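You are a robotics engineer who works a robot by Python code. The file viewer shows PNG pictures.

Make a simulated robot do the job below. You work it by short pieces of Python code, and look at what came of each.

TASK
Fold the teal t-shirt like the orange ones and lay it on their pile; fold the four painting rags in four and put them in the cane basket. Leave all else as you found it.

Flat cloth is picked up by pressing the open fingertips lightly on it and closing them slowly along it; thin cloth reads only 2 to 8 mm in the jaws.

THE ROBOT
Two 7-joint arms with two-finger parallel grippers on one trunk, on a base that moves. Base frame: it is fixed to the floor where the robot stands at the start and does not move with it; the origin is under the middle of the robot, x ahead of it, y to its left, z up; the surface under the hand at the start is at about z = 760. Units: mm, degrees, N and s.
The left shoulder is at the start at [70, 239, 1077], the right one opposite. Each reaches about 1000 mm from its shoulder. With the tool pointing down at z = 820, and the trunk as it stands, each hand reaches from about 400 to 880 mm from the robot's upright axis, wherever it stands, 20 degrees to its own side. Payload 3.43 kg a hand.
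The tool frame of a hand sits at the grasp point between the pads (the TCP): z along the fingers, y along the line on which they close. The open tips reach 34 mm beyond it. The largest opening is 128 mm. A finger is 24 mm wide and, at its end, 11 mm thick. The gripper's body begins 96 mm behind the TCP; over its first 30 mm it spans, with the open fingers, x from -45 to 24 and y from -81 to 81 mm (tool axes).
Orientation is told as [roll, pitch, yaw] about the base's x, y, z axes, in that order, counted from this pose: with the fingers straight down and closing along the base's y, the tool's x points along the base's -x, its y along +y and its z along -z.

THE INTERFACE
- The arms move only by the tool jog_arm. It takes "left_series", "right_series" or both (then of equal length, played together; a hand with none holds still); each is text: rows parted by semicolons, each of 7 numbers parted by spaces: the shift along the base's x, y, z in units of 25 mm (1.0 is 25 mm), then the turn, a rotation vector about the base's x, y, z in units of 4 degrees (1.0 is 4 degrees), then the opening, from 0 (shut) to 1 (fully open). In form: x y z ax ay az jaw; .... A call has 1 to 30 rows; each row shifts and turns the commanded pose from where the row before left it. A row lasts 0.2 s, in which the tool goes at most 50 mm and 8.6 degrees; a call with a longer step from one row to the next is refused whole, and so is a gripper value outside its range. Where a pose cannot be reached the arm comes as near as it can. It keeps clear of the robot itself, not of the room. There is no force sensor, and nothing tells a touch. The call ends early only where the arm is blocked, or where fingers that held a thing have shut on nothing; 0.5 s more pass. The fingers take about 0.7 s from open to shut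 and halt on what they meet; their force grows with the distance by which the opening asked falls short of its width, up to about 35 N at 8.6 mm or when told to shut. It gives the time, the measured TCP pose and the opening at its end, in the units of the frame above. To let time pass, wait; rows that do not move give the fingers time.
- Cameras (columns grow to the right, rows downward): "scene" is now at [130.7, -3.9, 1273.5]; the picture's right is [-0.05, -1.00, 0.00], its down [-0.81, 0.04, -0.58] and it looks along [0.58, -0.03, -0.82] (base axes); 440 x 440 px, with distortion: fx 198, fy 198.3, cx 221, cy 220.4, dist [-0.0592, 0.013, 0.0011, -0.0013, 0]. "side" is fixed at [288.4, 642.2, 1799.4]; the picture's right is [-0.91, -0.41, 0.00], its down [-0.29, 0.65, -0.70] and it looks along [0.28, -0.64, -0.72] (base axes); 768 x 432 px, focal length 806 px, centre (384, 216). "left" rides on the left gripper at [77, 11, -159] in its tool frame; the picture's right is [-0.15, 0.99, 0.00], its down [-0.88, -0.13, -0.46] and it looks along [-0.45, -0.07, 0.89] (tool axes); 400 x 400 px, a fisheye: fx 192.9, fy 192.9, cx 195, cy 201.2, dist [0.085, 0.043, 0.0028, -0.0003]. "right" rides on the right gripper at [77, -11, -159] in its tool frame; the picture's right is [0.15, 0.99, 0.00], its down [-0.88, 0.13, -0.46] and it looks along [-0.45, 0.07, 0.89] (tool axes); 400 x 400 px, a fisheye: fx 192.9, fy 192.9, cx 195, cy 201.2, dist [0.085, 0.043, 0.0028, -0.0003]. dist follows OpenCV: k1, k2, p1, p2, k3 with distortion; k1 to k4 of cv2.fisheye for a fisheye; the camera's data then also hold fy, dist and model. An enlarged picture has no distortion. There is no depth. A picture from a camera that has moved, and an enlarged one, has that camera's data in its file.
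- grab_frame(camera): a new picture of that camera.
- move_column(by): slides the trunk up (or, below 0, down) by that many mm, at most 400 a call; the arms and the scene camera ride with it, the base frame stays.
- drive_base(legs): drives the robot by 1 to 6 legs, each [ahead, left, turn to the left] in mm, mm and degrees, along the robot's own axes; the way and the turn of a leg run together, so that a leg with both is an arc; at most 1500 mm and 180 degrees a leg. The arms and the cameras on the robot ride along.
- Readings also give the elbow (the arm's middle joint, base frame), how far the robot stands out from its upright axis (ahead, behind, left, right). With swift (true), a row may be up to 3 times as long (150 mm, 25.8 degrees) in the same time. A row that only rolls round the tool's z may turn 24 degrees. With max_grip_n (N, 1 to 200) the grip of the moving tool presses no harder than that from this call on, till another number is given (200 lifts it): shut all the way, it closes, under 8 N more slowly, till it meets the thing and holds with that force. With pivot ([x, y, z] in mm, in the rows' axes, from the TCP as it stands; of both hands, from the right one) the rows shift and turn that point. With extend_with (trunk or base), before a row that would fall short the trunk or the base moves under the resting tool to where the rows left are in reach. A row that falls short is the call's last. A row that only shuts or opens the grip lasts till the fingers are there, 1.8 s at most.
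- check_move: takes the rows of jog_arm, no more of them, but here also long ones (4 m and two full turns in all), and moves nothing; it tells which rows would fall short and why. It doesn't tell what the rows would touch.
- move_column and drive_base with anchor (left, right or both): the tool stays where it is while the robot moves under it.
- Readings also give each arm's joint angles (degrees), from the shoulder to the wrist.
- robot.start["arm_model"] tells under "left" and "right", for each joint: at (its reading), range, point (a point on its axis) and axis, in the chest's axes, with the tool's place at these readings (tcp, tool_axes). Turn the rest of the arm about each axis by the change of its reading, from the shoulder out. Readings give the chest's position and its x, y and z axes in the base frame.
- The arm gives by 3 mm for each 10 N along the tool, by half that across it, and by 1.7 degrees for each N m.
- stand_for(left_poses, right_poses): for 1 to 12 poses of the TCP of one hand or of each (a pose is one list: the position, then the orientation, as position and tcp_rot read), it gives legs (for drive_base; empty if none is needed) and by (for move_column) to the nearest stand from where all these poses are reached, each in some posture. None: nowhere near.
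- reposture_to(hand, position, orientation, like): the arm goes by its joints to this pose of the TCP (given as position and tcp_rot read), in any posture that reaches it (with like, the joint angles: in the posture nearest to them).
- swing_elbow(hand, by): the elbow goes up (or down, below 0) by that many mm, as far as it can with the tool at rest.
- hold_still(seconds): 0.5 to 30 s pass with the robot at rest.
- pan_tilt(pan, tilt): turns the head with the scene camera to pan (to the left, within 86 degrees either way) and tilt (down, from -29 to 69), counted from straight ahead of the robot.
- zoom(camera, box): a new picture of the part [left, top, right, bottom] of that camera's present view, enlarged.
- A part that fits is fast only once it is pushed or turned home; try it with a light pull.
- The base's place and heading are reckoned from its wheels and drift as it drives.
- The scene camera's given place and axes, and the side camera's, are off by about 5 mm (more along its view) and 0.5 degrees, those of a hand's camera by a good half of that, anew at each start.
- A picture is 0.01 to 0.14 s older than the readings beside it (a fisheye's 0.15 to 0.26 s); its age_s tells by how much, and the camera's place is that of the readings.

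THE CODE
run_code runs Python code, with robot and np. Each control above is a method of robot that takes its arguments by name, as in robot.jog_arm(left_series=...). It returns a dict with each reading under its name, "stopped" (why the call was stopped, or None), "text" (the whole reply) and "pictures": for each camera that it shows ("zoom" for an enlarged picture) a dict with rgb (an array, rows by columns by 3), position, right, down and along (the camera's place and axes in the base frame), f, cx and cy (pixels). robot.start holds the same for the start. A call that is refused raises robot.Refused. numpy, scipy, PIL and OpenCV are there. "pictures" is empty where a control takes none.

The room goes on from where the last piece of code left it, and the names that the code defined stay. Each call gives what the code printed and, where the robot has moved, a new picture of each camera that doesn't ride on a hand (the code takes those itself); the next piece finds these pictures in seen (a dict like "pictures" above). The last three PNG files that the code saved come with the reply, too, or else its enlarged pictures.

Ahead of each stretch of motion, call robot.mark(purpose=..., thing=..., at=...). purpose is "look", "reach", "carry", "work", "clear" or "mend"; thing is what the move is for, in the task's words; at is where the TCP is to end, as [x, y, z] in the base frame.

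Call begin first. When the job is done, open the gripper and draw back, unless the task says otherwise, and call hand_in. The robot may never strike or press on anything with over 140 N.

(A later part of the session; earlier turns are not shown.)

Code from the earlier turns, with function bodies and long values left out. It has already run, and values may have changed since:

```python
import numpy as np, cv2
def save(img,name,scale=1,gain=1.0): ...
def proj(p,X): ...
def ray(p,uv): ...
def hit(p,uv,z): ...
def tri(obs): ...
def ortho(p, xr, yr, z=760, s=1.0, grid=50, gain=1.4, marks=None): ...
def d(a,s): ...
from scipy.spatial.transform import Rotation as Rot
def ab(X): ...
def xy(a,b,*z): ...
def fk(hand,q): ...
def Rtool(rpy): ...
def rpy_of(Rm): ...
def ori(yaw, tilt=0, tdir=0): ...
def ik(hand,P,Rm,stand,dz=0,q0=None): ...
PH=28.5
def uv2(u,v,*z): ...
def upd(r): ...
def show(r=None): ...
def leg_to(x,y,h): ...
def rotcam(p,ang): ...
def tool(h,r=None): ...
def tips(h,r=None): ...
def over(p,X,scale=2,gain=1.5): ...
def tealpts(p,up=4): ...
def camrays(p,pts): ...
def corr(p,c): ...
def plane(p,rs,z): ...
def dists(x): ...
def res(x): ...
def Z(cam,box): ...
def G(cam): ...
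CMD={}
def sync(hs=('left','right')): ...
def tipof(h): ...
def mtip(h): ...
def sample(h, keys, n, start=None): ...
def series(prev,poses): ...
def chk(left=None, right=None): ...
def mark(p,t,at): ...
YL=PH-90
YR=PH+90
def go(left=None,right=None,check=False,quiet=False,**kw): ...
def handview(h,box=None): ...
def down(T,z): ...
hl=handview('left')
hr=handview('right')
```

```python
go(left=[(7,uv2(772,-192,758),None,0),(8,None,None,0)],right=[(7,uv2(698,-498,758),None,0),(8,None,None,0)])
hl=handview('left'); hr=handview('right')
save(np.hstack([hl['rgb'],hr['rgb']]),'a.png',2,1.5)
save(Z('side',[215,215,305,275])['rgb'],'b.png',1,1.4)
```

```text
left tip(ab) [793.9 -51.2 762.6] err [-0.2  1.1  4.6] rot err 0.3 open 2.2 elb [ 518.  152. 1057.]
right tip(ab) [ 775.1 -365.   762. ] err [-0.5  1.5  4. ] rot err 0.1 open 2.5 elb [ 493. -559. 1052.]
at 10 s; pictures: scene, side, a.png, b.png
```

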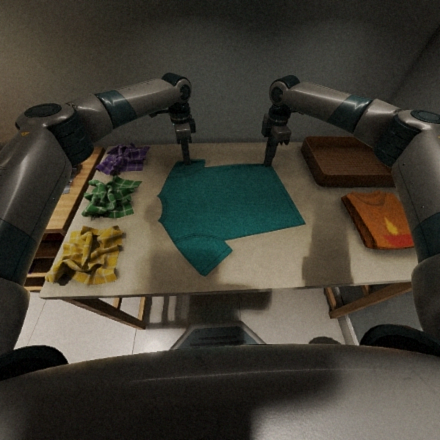

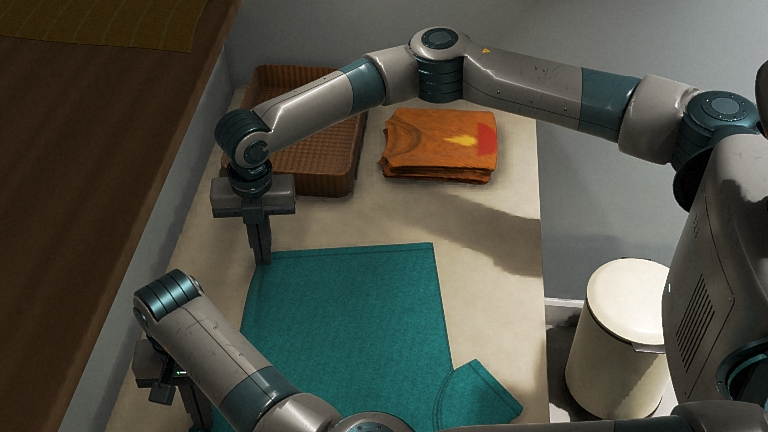

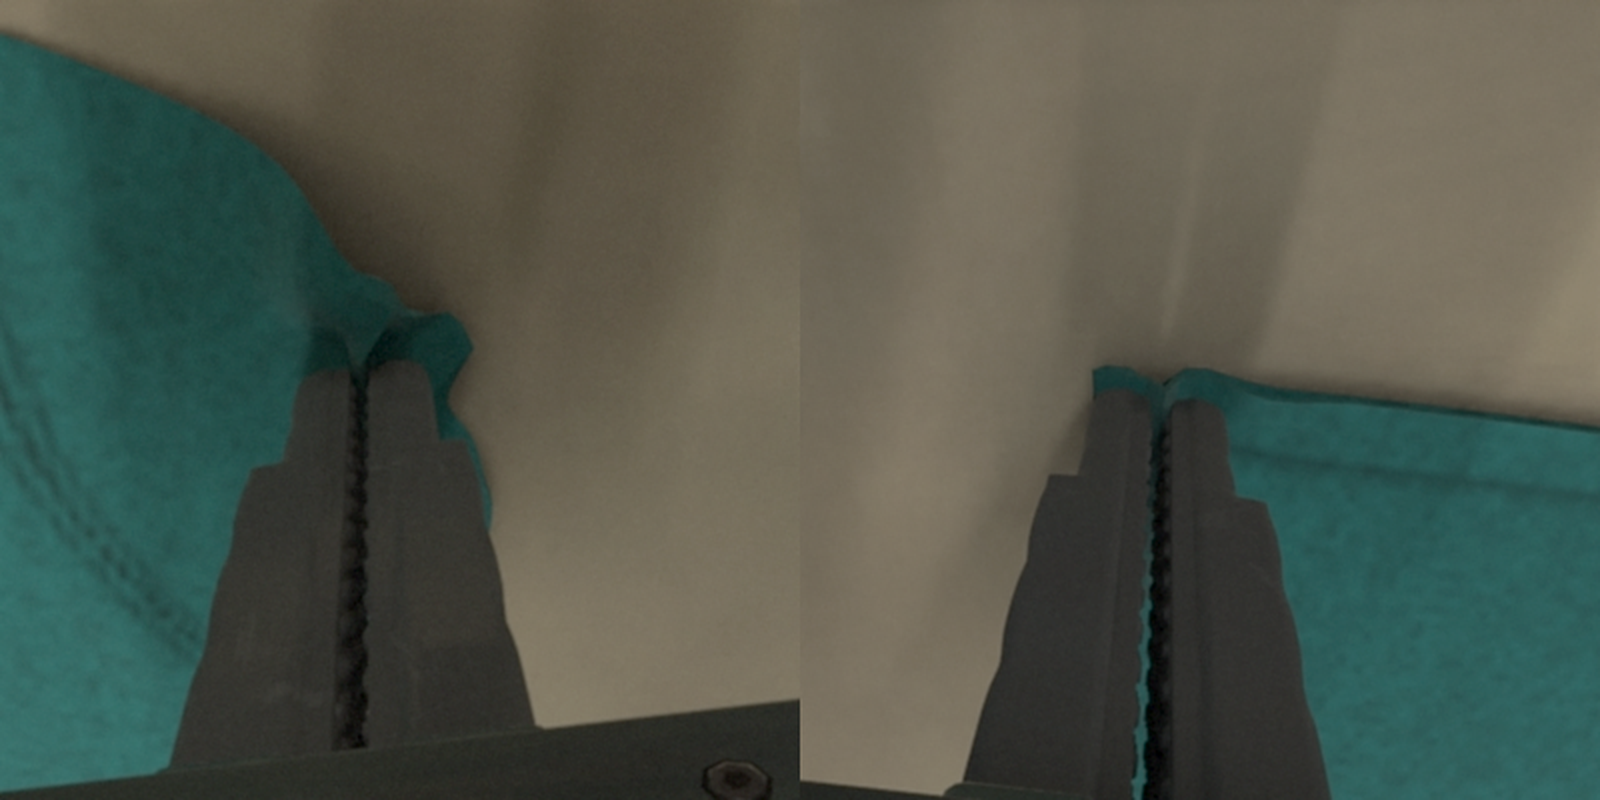

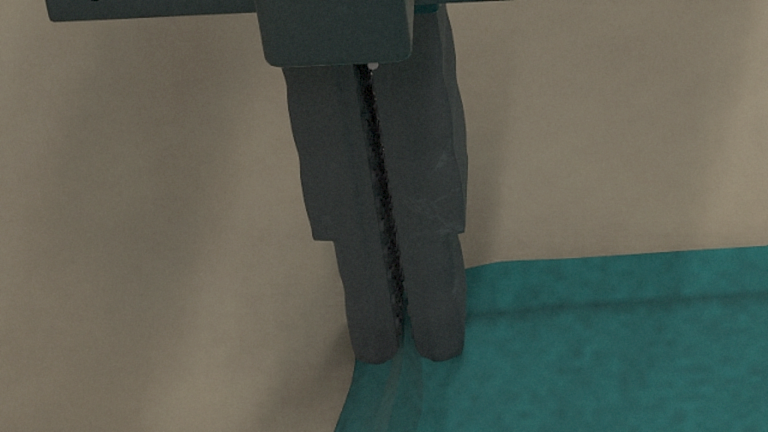

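```python
mark('work','teal t-shirt',uv2(548,-192,775))
def arc(uf,r,v,yaw,hfrac,tilt,n,zend=775,sgn=1,ang=PH,f=uv2,steps=6):
    ks=[]
    for i in range(1,steps+1):
        t=i/steps; a=np.pi*t
        ks.append((n*t,f(uf+sgn*r*np.cos(a),v,762+hfrac*r*np.sin(a)+(zend-762)*t),ori(yaw,sgn*tilt*t,ang),0))
    return ks
go(left=arc(660,112,-192,YL,0.75,45,14),right=arc(661,37,-498,YR,0.8,45,14))
s=Z('scene',[150,140,315,290]); save(s['rgb'],'a.png',2,1.6)
save(Z('side',[220,220,560,432])['rgb'],'b.png',1.3,1.4)
hl=handview('left',[100,80,300,280]); hr=handview('right',[100,80,300,280])
save(np.hstack([hl['rgb'],hr['rgb']]),'c.png',1.6,1.5)
```

```text
left tip(ab) [571.4 -91.2 776.7] err [-2.   0.   1.7] rot err 0.4 open 2.2 elb [ 516.  169. 1076.]
right tip(ab) [ 700.6 -379.3  775.9] err [-1.8 -0.2  0.9] rot err 0.0 open 2.4 elb [ 370. -718. 1011.]
at 14 s; pictures: scene, side, a.png, b.png, c.png
```

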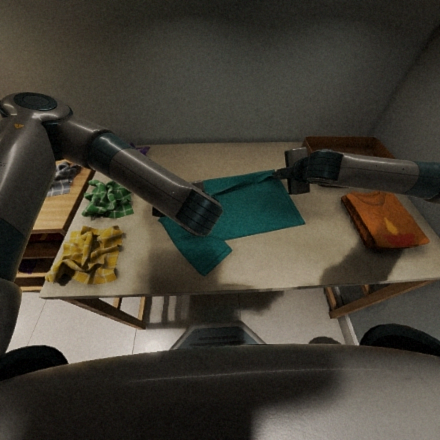

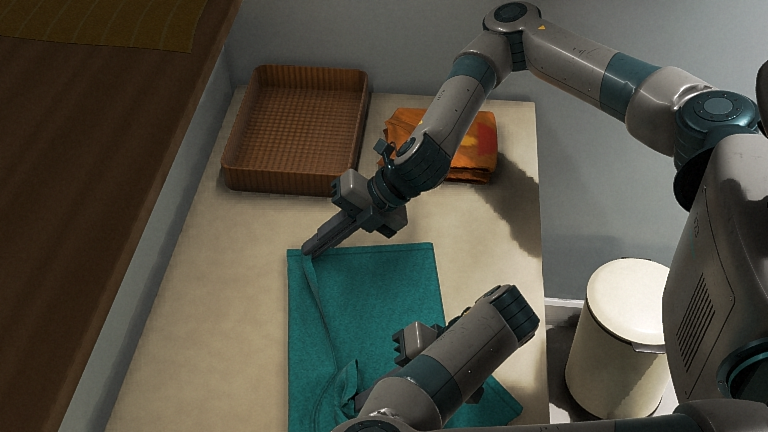

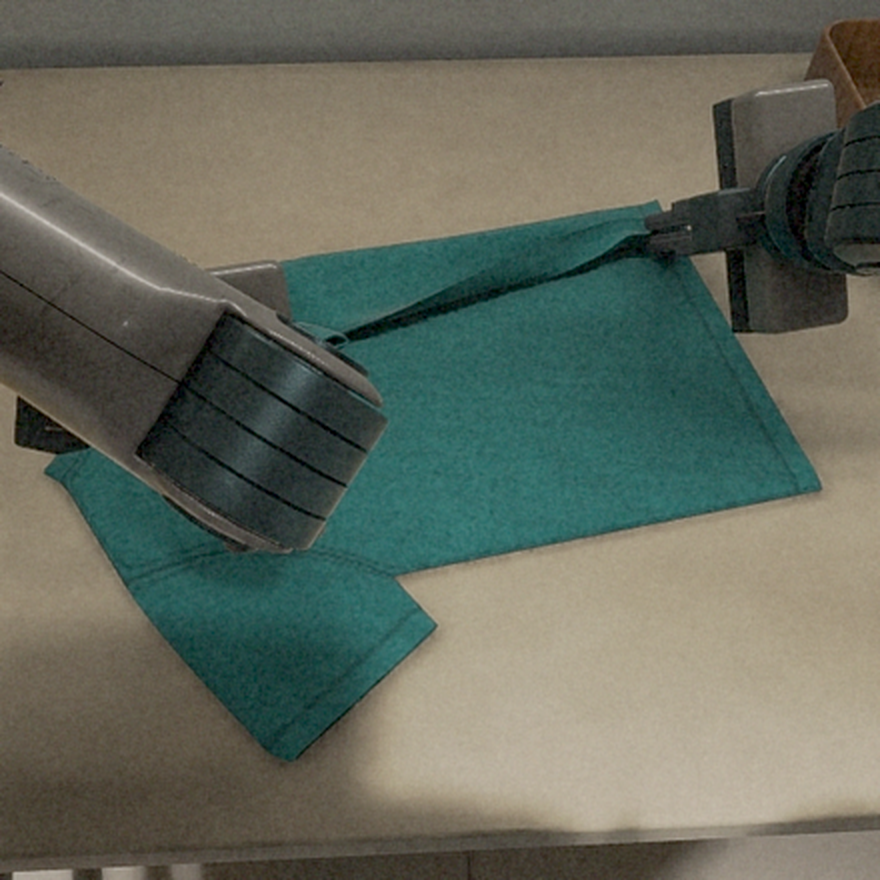

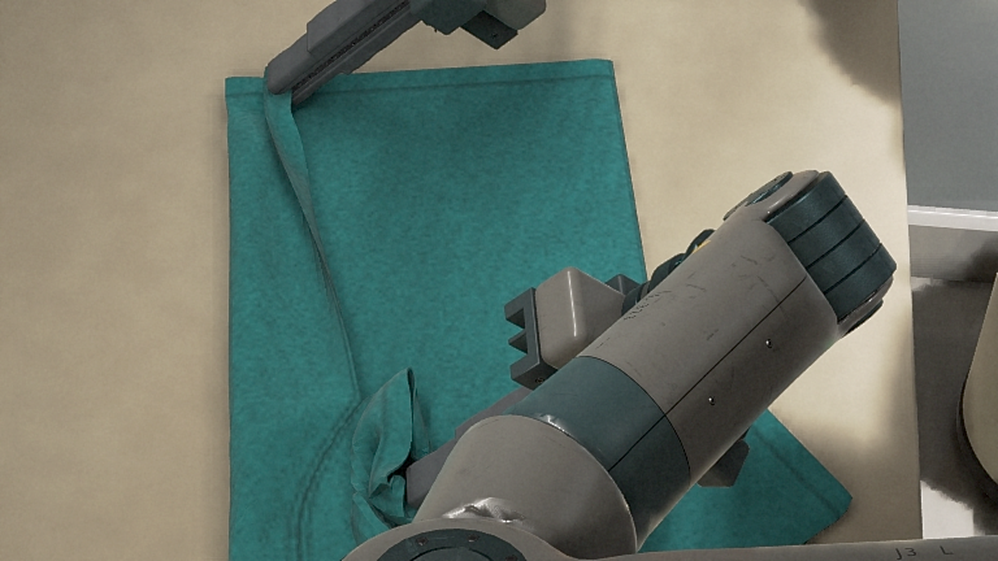

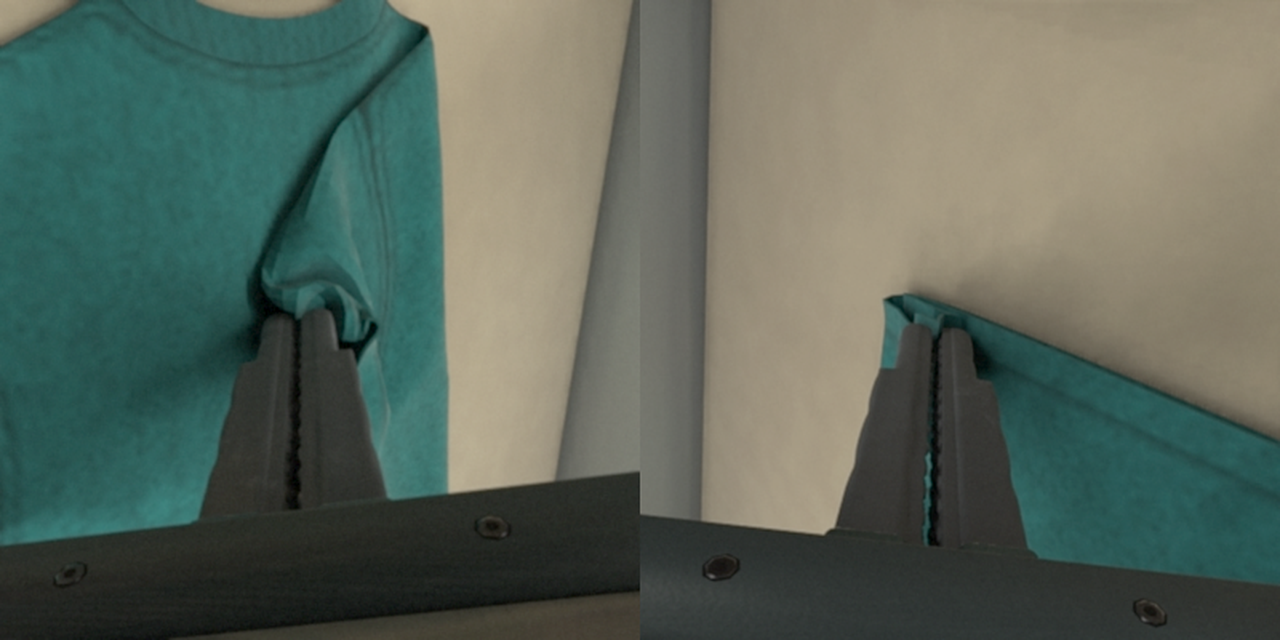

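```python
save(ortho(rotcam(s,PH),(270,860),(-560,-30),z=763,s=1.3),'c.png')
mark('clear','teal t-shirt',uv2(548,-192,775))
up45=uv2(np.cos(np.pi/4),0,np.sin(np.pi/4))
go(left=[(3,tipof('left')+up45*13,None,28)],right=[(3,tipof('right')+up45*11,None,24)])
save(Z('side',[260,220,420,432])['rgb'],'b.png',1.3,1.4)
hl=handview('left',[130,110,270,250]); hr=handview('right',[130,110,270,250])
save(np.hstack([hl['rgb'],hr['rgb']]),'a.png',1.8,1.5)
```

```text
left tip(ab) [580.1 -89.4 785.2] err [-2.5  0.1  1. ] rot err 0.0 open 28.4 elb [ 514.  173. 1083.]
right tip(ab) [ 707.7 -377.9  783.4] err [-2.3 -0.4  0.6] rot err 0.3 open 24.4 elb [ 374. -716. 1015.]
at 15 s; pictures: scene, side, c.png, b.png, a.png
```

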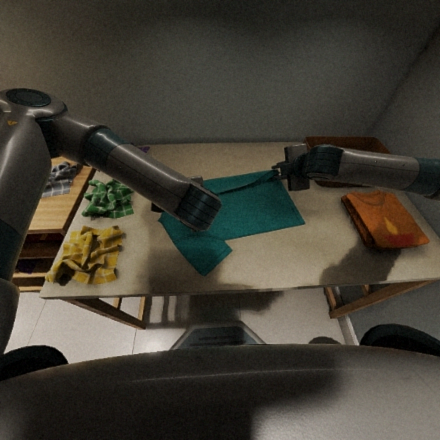

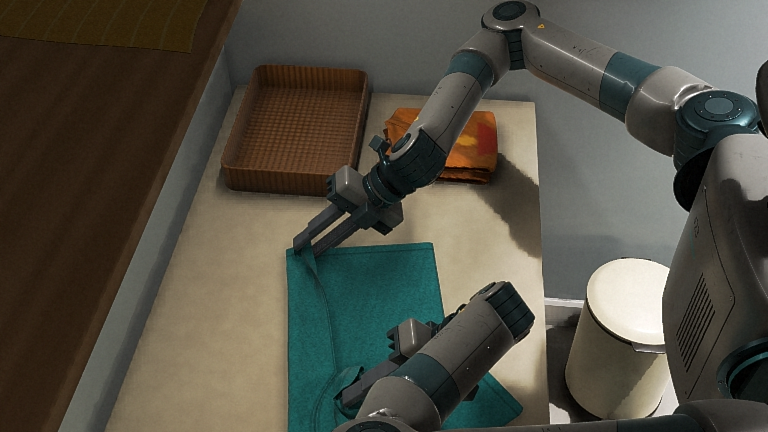

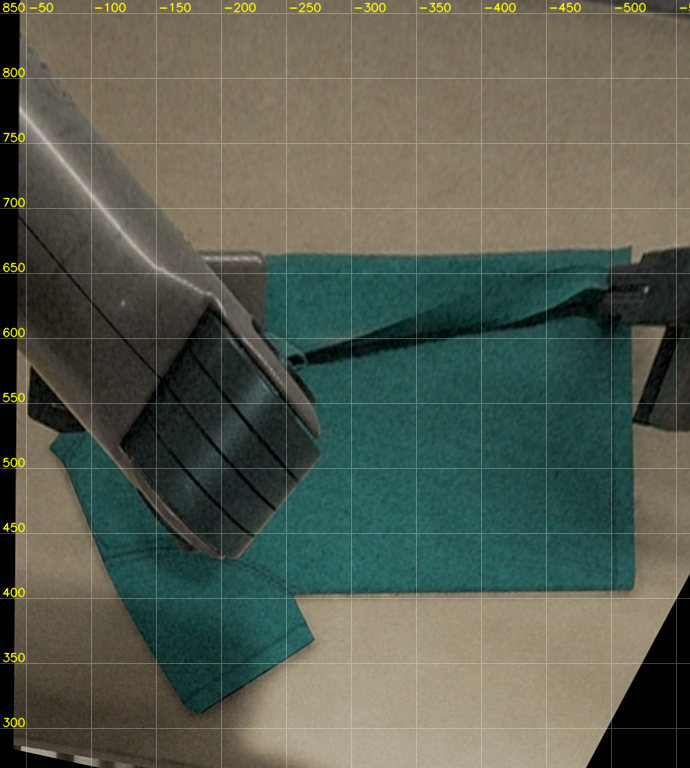

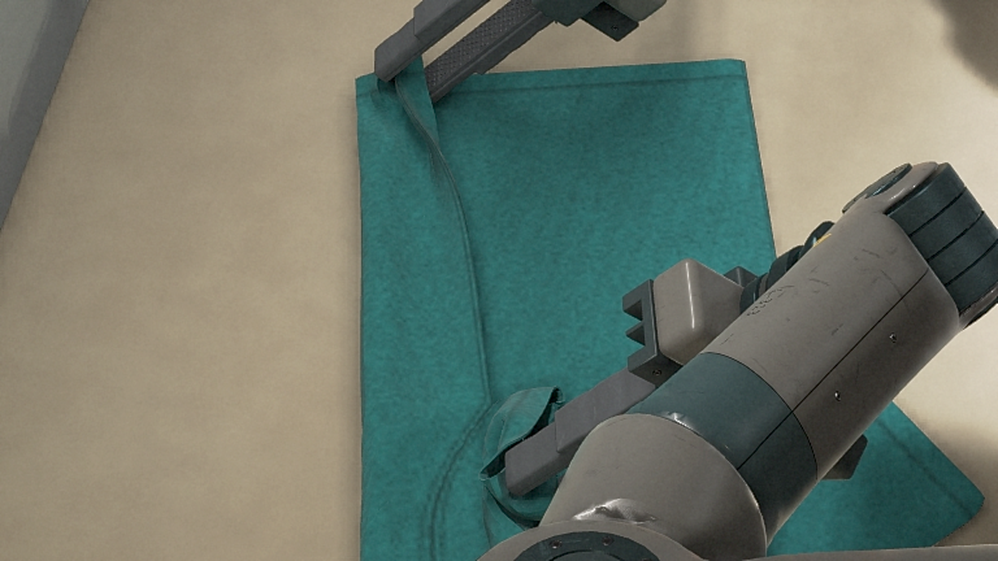

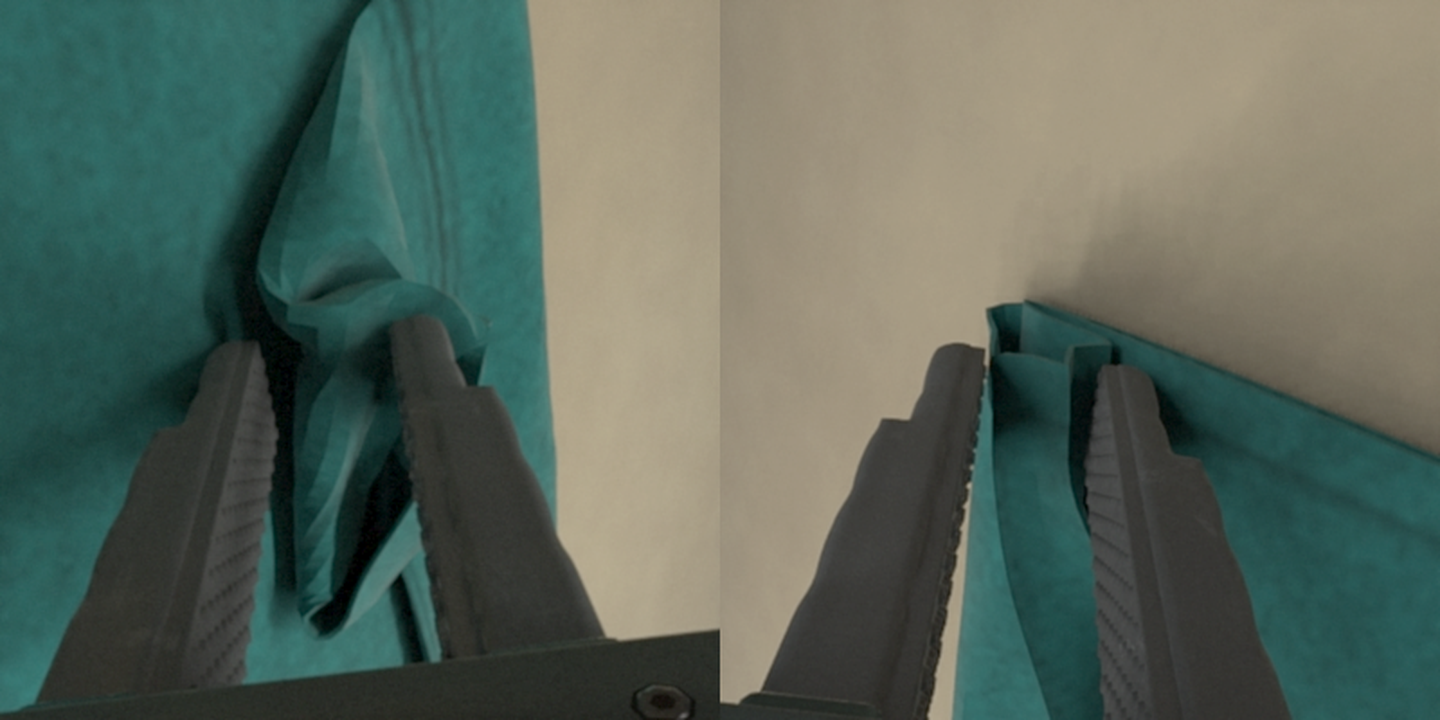

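```python
a1=Z('side',[275,232,345,282]); a2=Z('side',[315,355,395,430]); a3=Z('scene',[255,160,295,200])
save(np.vstack([over(a1,tips('right'),1,1.6),over(a2,tips('left'),1,1.6)]),'a.png'); save(over(a3,tips('right'),2,1.8),'b.png')
hl=handview('left',[150,110,270,250]); hr=handview('right',[150,140,250,240])
save(np.hstack([ortho(rotcam(hl,PH),(480,700),(-300,-60),z=772,s=3,grid=20),ortho(rotcam(hr,PH),(520,740),(-540,-340),z=772,s=3,grid=20)]),'c.png')
```

```text
at 15 s; pictures: a.png, b.png, c.png
```

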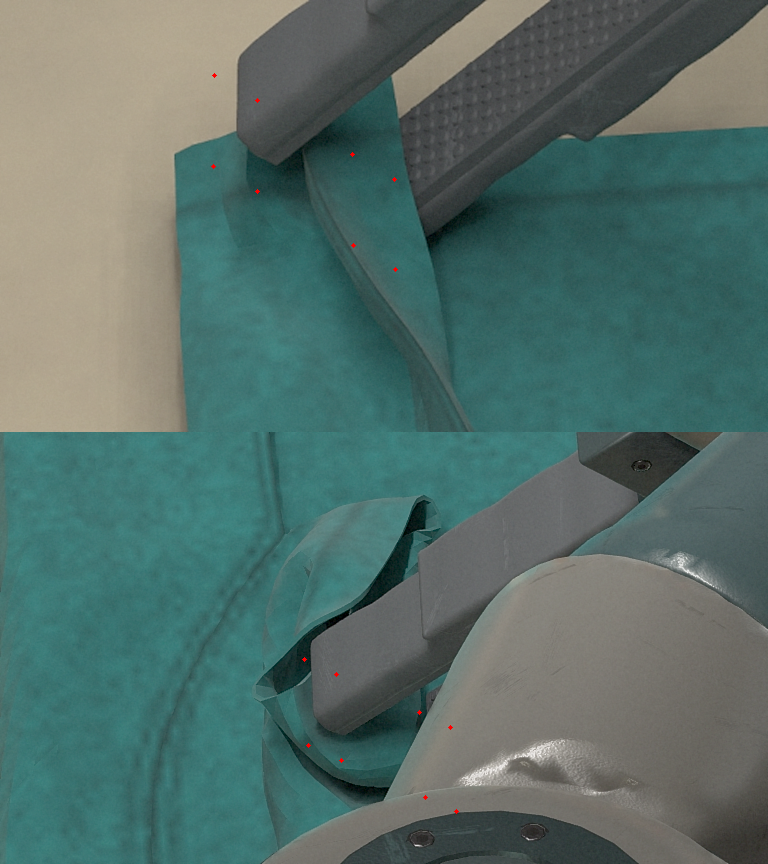

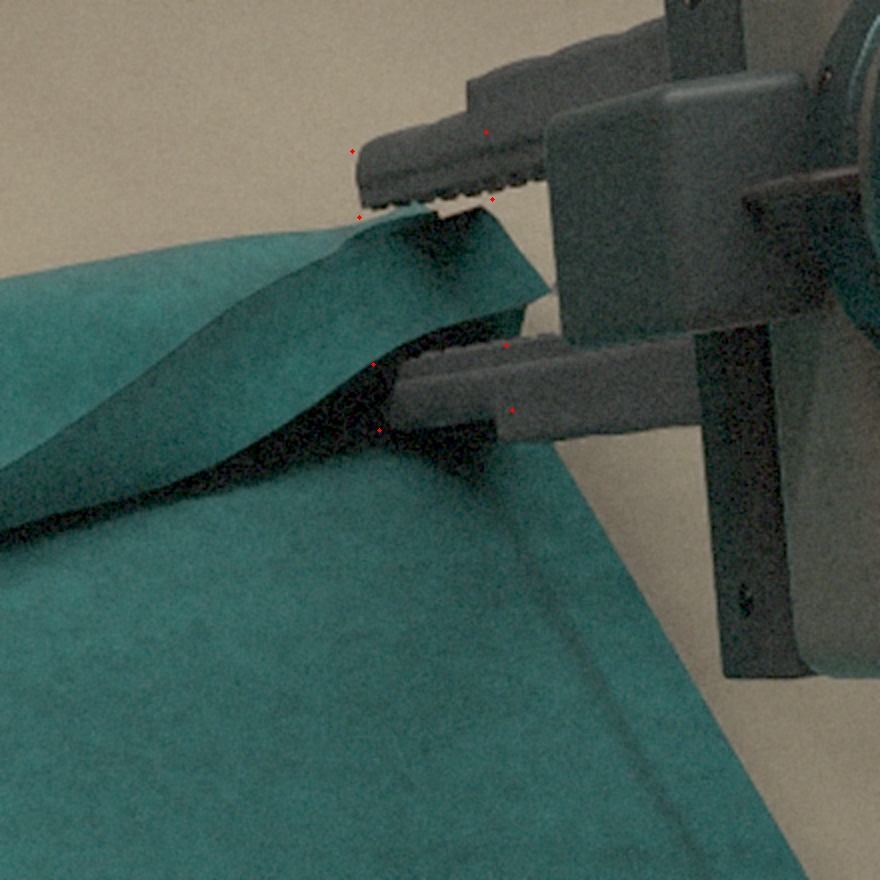

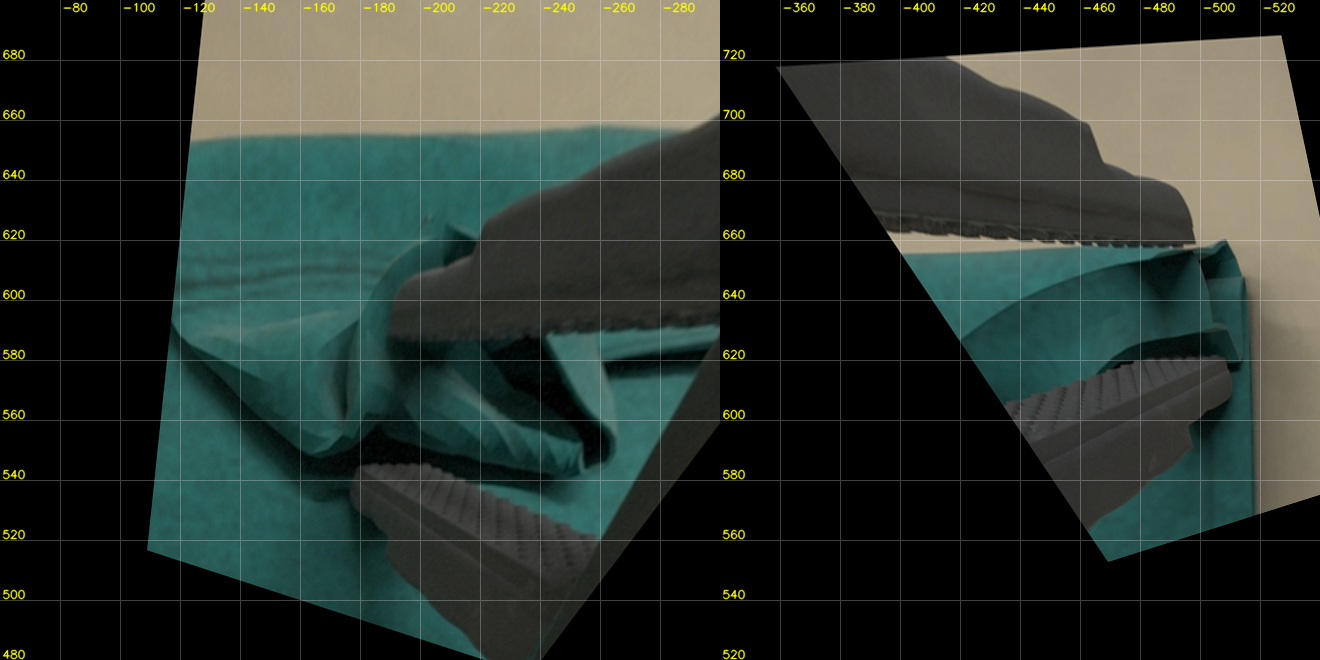

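```python
def Tk(k,u,v,z,tilt,o,yaw,sgn=1):
    t=np.radians(tilt); return (k,uv2(u-sgn*o/2*np.cos(t),v,z-o/2*np.sin(t)),ori(yaw,sgn*tilt,PH),o)
mark('work','teal t-shirt',uv2(440,-200,768))
go(left=[Tk(3,572,-194,818,32,55,YL),Tk(6,612,-199,802,11,85,YL),Tk(9,612,-200,770,0,85,YL),Tk(17,490,-198,768,0,60,YL),Tk(20,470,-198,800,0,45,YL)],
   right=[Tk(5,653,-499,784,20,34,YR),Tk(9,652,-500,770,0,40,YR),Tk(12,630,-500,768,0,40,YR),Tk(17,578,-500,767,0,36,YR),Tk(20,560,-500,795,0,32,YR)])
s=Z('scene',[150,140,315,290]); save(s['rgb'],'a.png',2,1.6)
save(Z('side',[220,220,560,432])['rgb'],'b.png',1.3,1.4)
hl=handview('left',[100,80,300,280]); hr=handview('right',[100,80,300,280])
save(np.hstack([hl['rgb'],hr['rgb']]),'c.png',1.6,1.5)
```

```text
left tip(ab) [ 473.5 -114.5  801.4] err [-2.2  0.4  1.4] rot err 0.2 open 45.5 elb [ 501.  221. 1101.]
right tip(ab) [ 622.1 -395.1  796.2] err [-2.   0.1  1.2] rot err 0.1 open 32.5 elb [ 423. -672. 1077.]
at 20 s; pictures: scene, side, a.png, b.png, c.png
```

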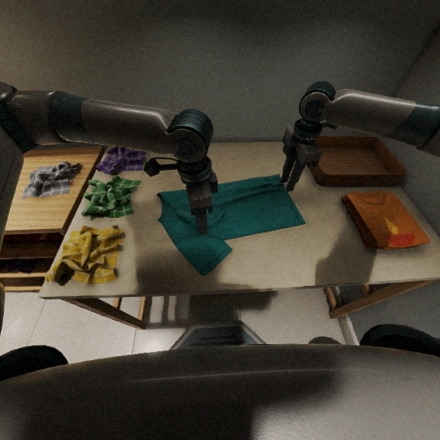

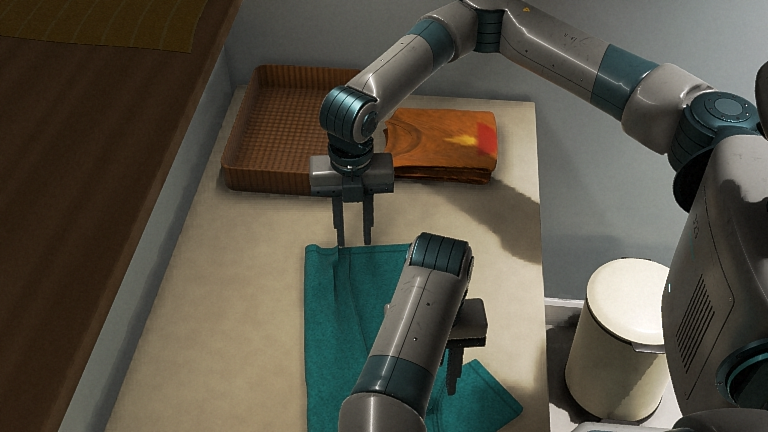

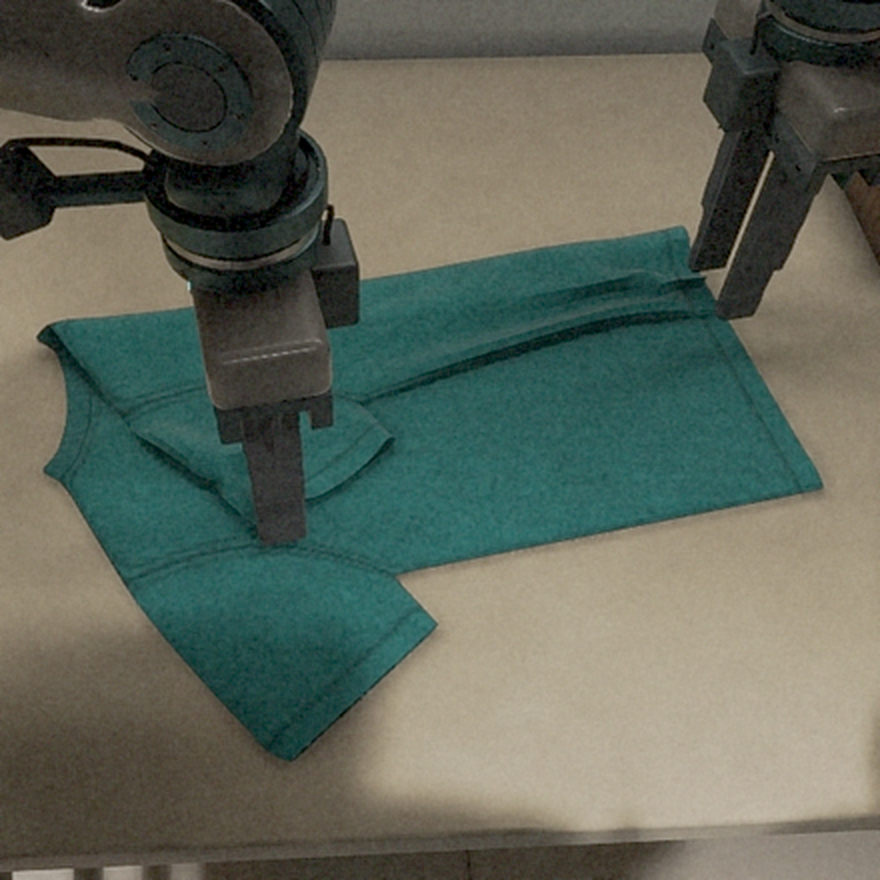

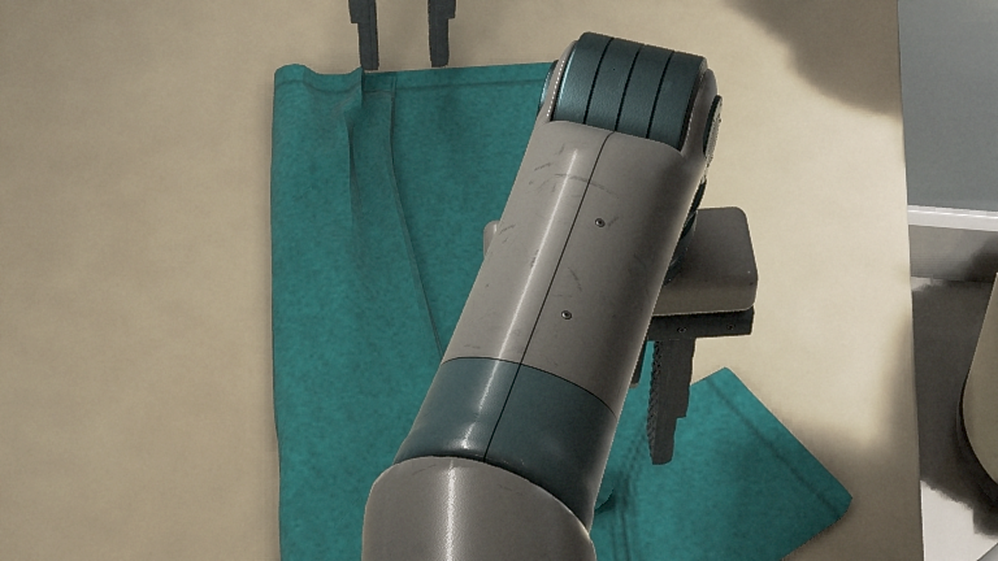

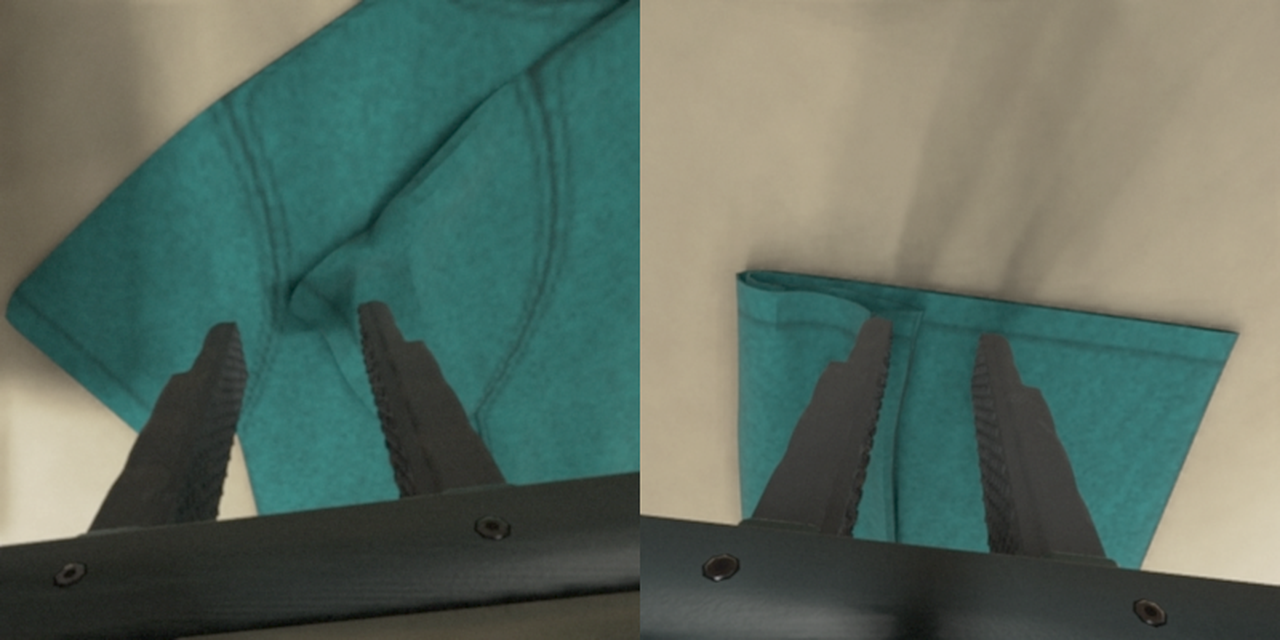

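```python
save(ortho(rotcam(s,PH),(280,720),(-560,-30),z=765,s=1.8,grid=20),'a.png')
hl2=Z('left',[100,0,400,300]); hr2=Z('right',[100,130,300,330])
save(ortho(rotcam(hl2,PH),(280,720),(-400,-30),z=765,s=1.8,grid=20),'b.png')
save(np.hstack([Z('side',[290,230,380,320])['rgb'][:400],Z('right',[120,150,210,240])['rgb']]),'c.png',1.4,1.6)
```

```text
at 20 s; pictures: a.png, b.png, c.png
```

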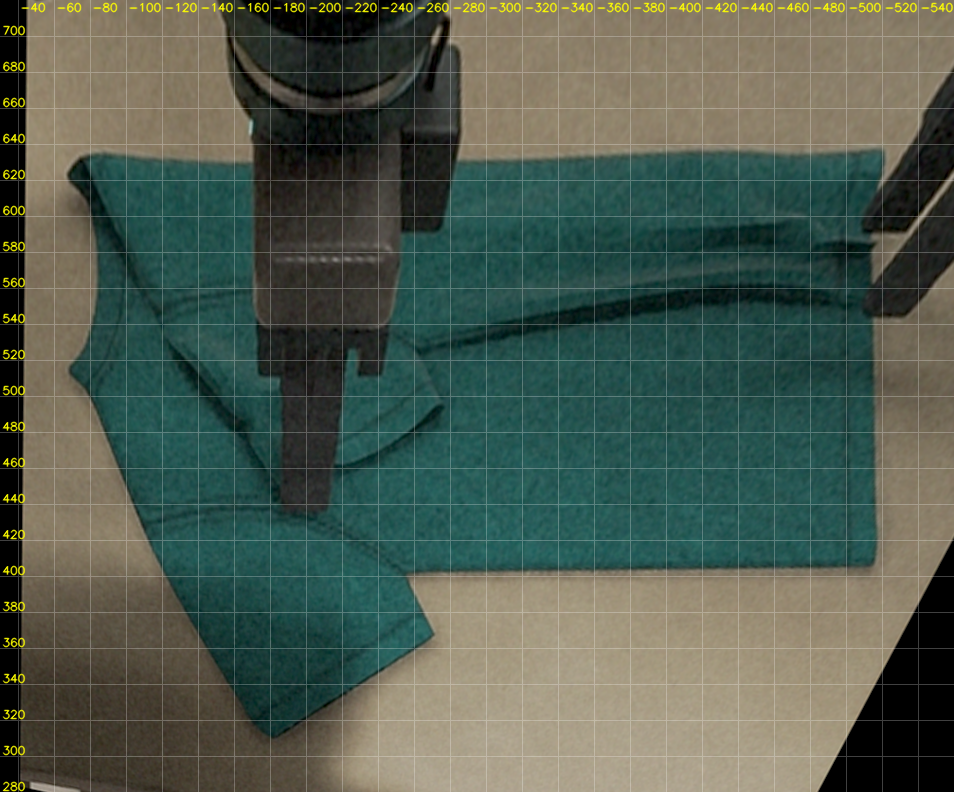

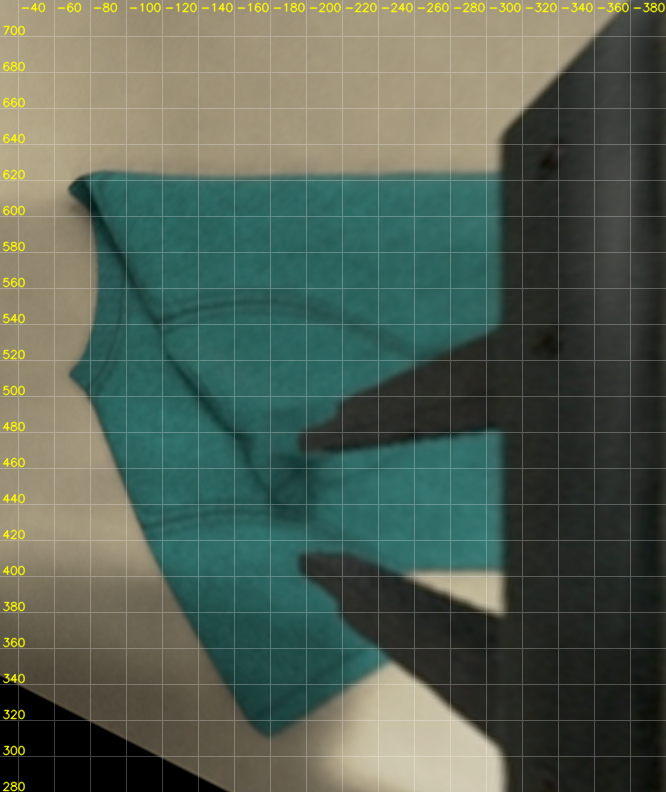

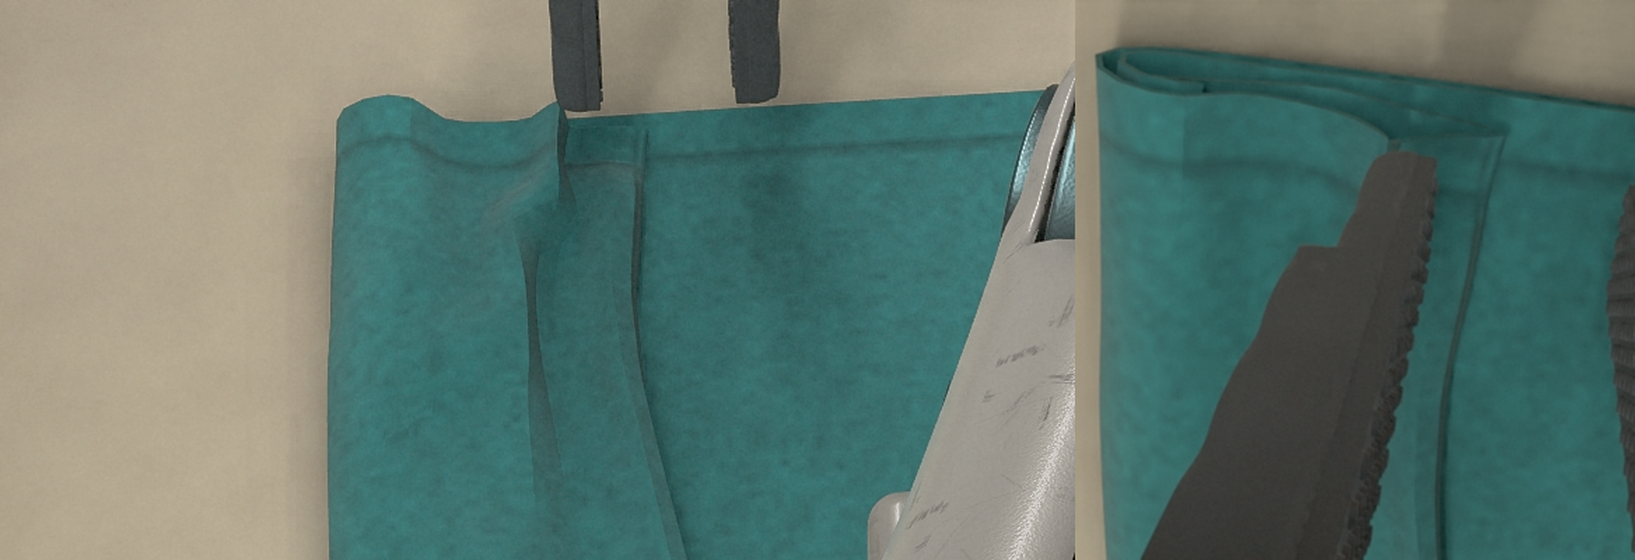

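```python
h3=Z('left',[165,150,245,230]); h4=Z('right',[140,155,240,255]); s2=Z('scene',[235,165,295,215]); s3=Z('scene',[180,200,235,245]); sd=Z('side',[290,230,400,380])
save(np.hstack([h3['rgb'],s3['rgb'][:400],s2['rgb'][:400]]),'a.png',1.3,1.7)
save(np.hstack([ortho(rotcam(q,PH),(500,660),(-530,-380),z=765,s=3.2,grid=20) for q in (h4,s2,sd)]),'b.png')
save(np.hstack([ortho(rotcam(q,PH),(400,560),(-290,-130),z=765,s=3.2,grid=20) for q in (h3,s3,Z('side',[380,340,480,432]))]),'c.png')
```

```text
at 20 s; pictures: a.png, b.png, c.png
```

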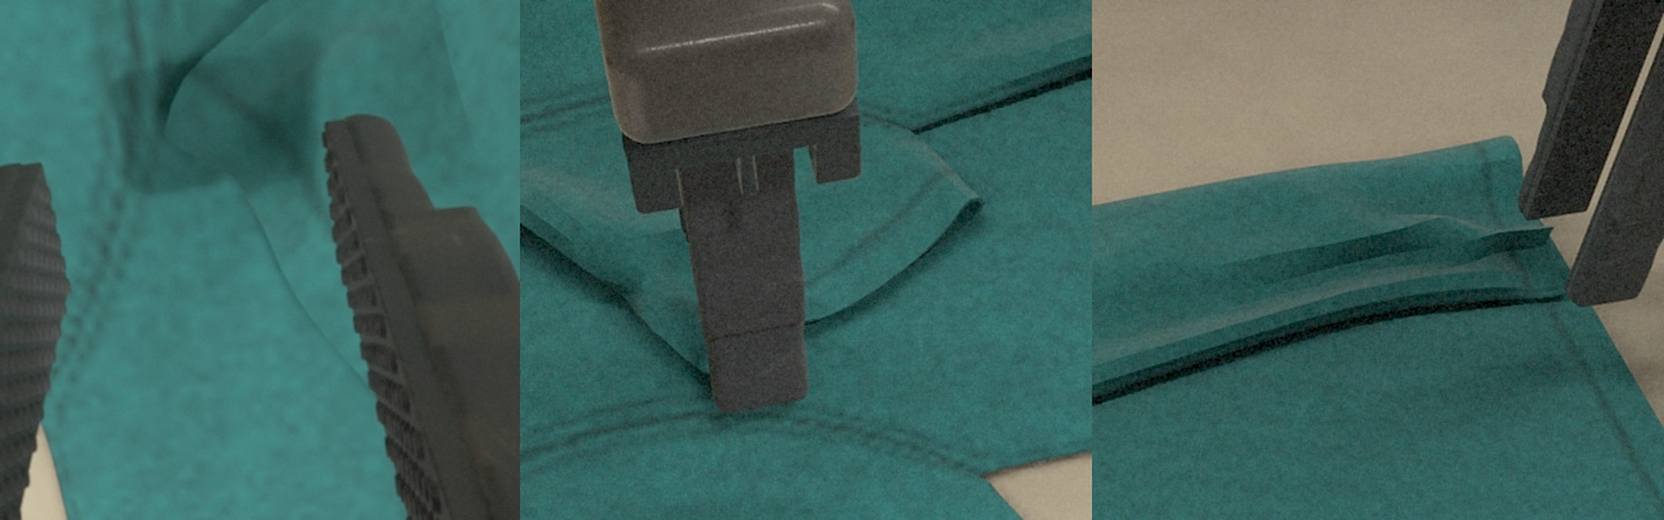

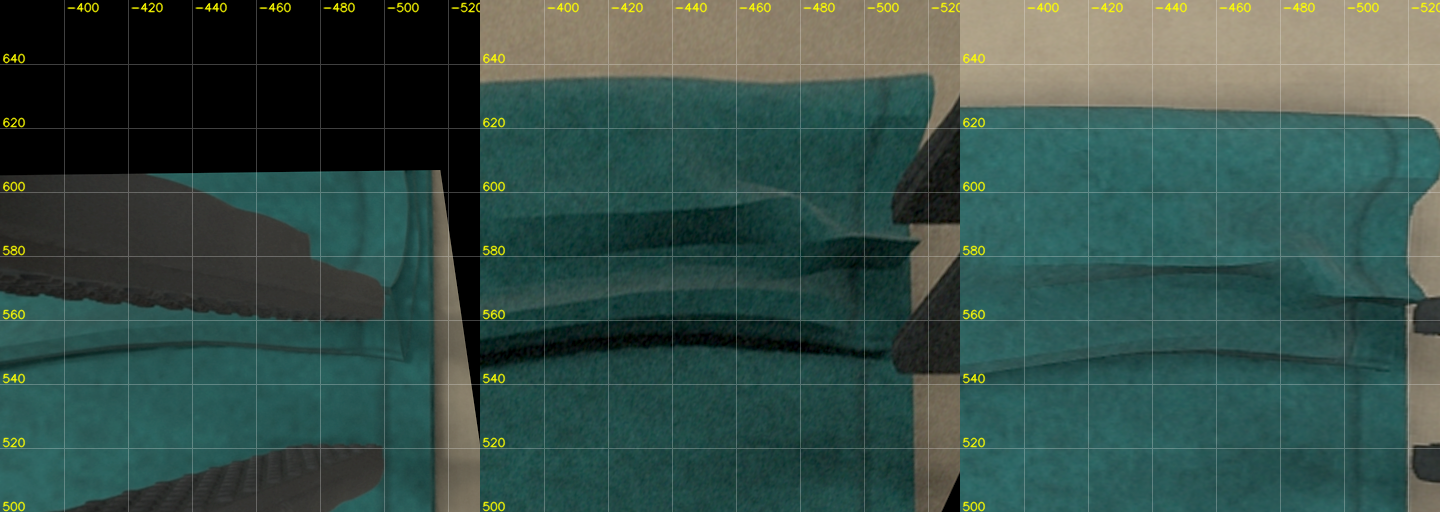

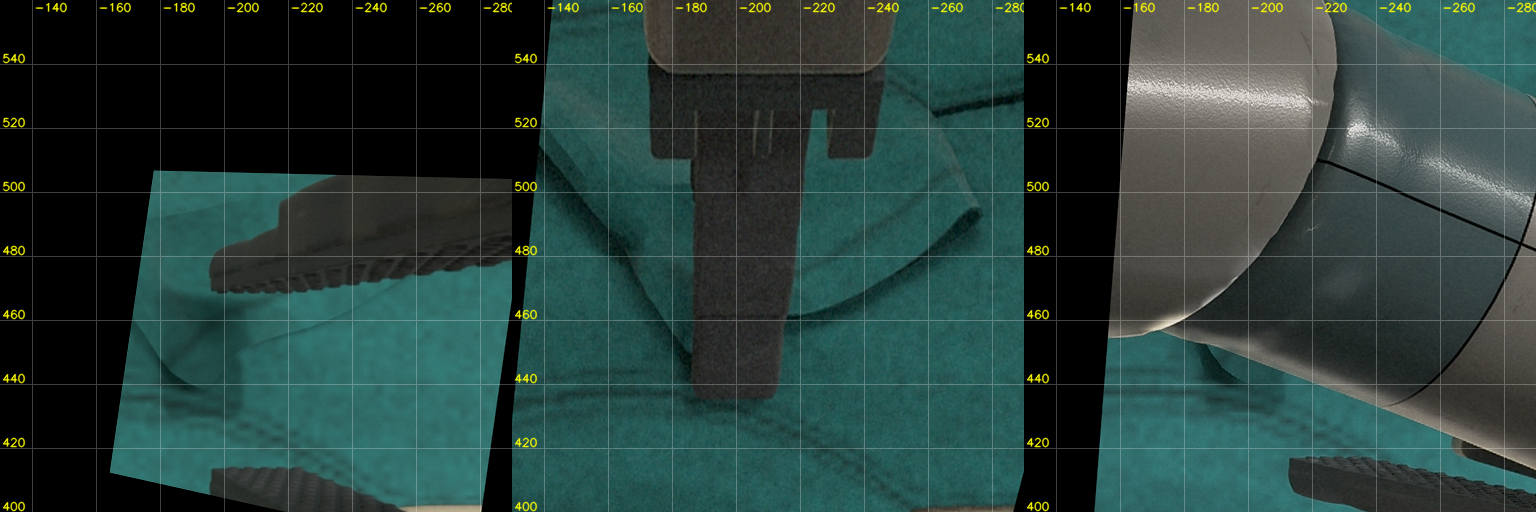

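```python
mark('mend','teal t-shirt',uv2(450,-192,763))
go(left=[(3,uv2(451,-192,780),None,34),(6,uv2(451,-192,763.2),None,34)],right=[(3,uv2(559,-487,782),None,26),(6,uv2(559,-487,763.2),None,26)])
hl=handview('left',[150,130,260,240]); hr=handview('right',[150,130,260,240])
save(np.hstack([hl['rgb'],hr['rgb']]),'a.png',1.8,1.6)
save(Z('side',[300,225,380,285])['rgb'],'b.png',1,1.5)
```

```text
left tip(ab) [ 476.4 -108.5  764.9] err [-1.5  0.1  1.7] rot err 0.4 open 34.4 elb [ 499.  229. 1074.]
right tip(ab) [ 634.4 -379.4  764.6] err [-2.2  0.2  1.4] rot err 0.1 open 25.4 elb [ 437. -655. 1060.]
at 22 s; pictures: scene, side, a.png, b.png
```

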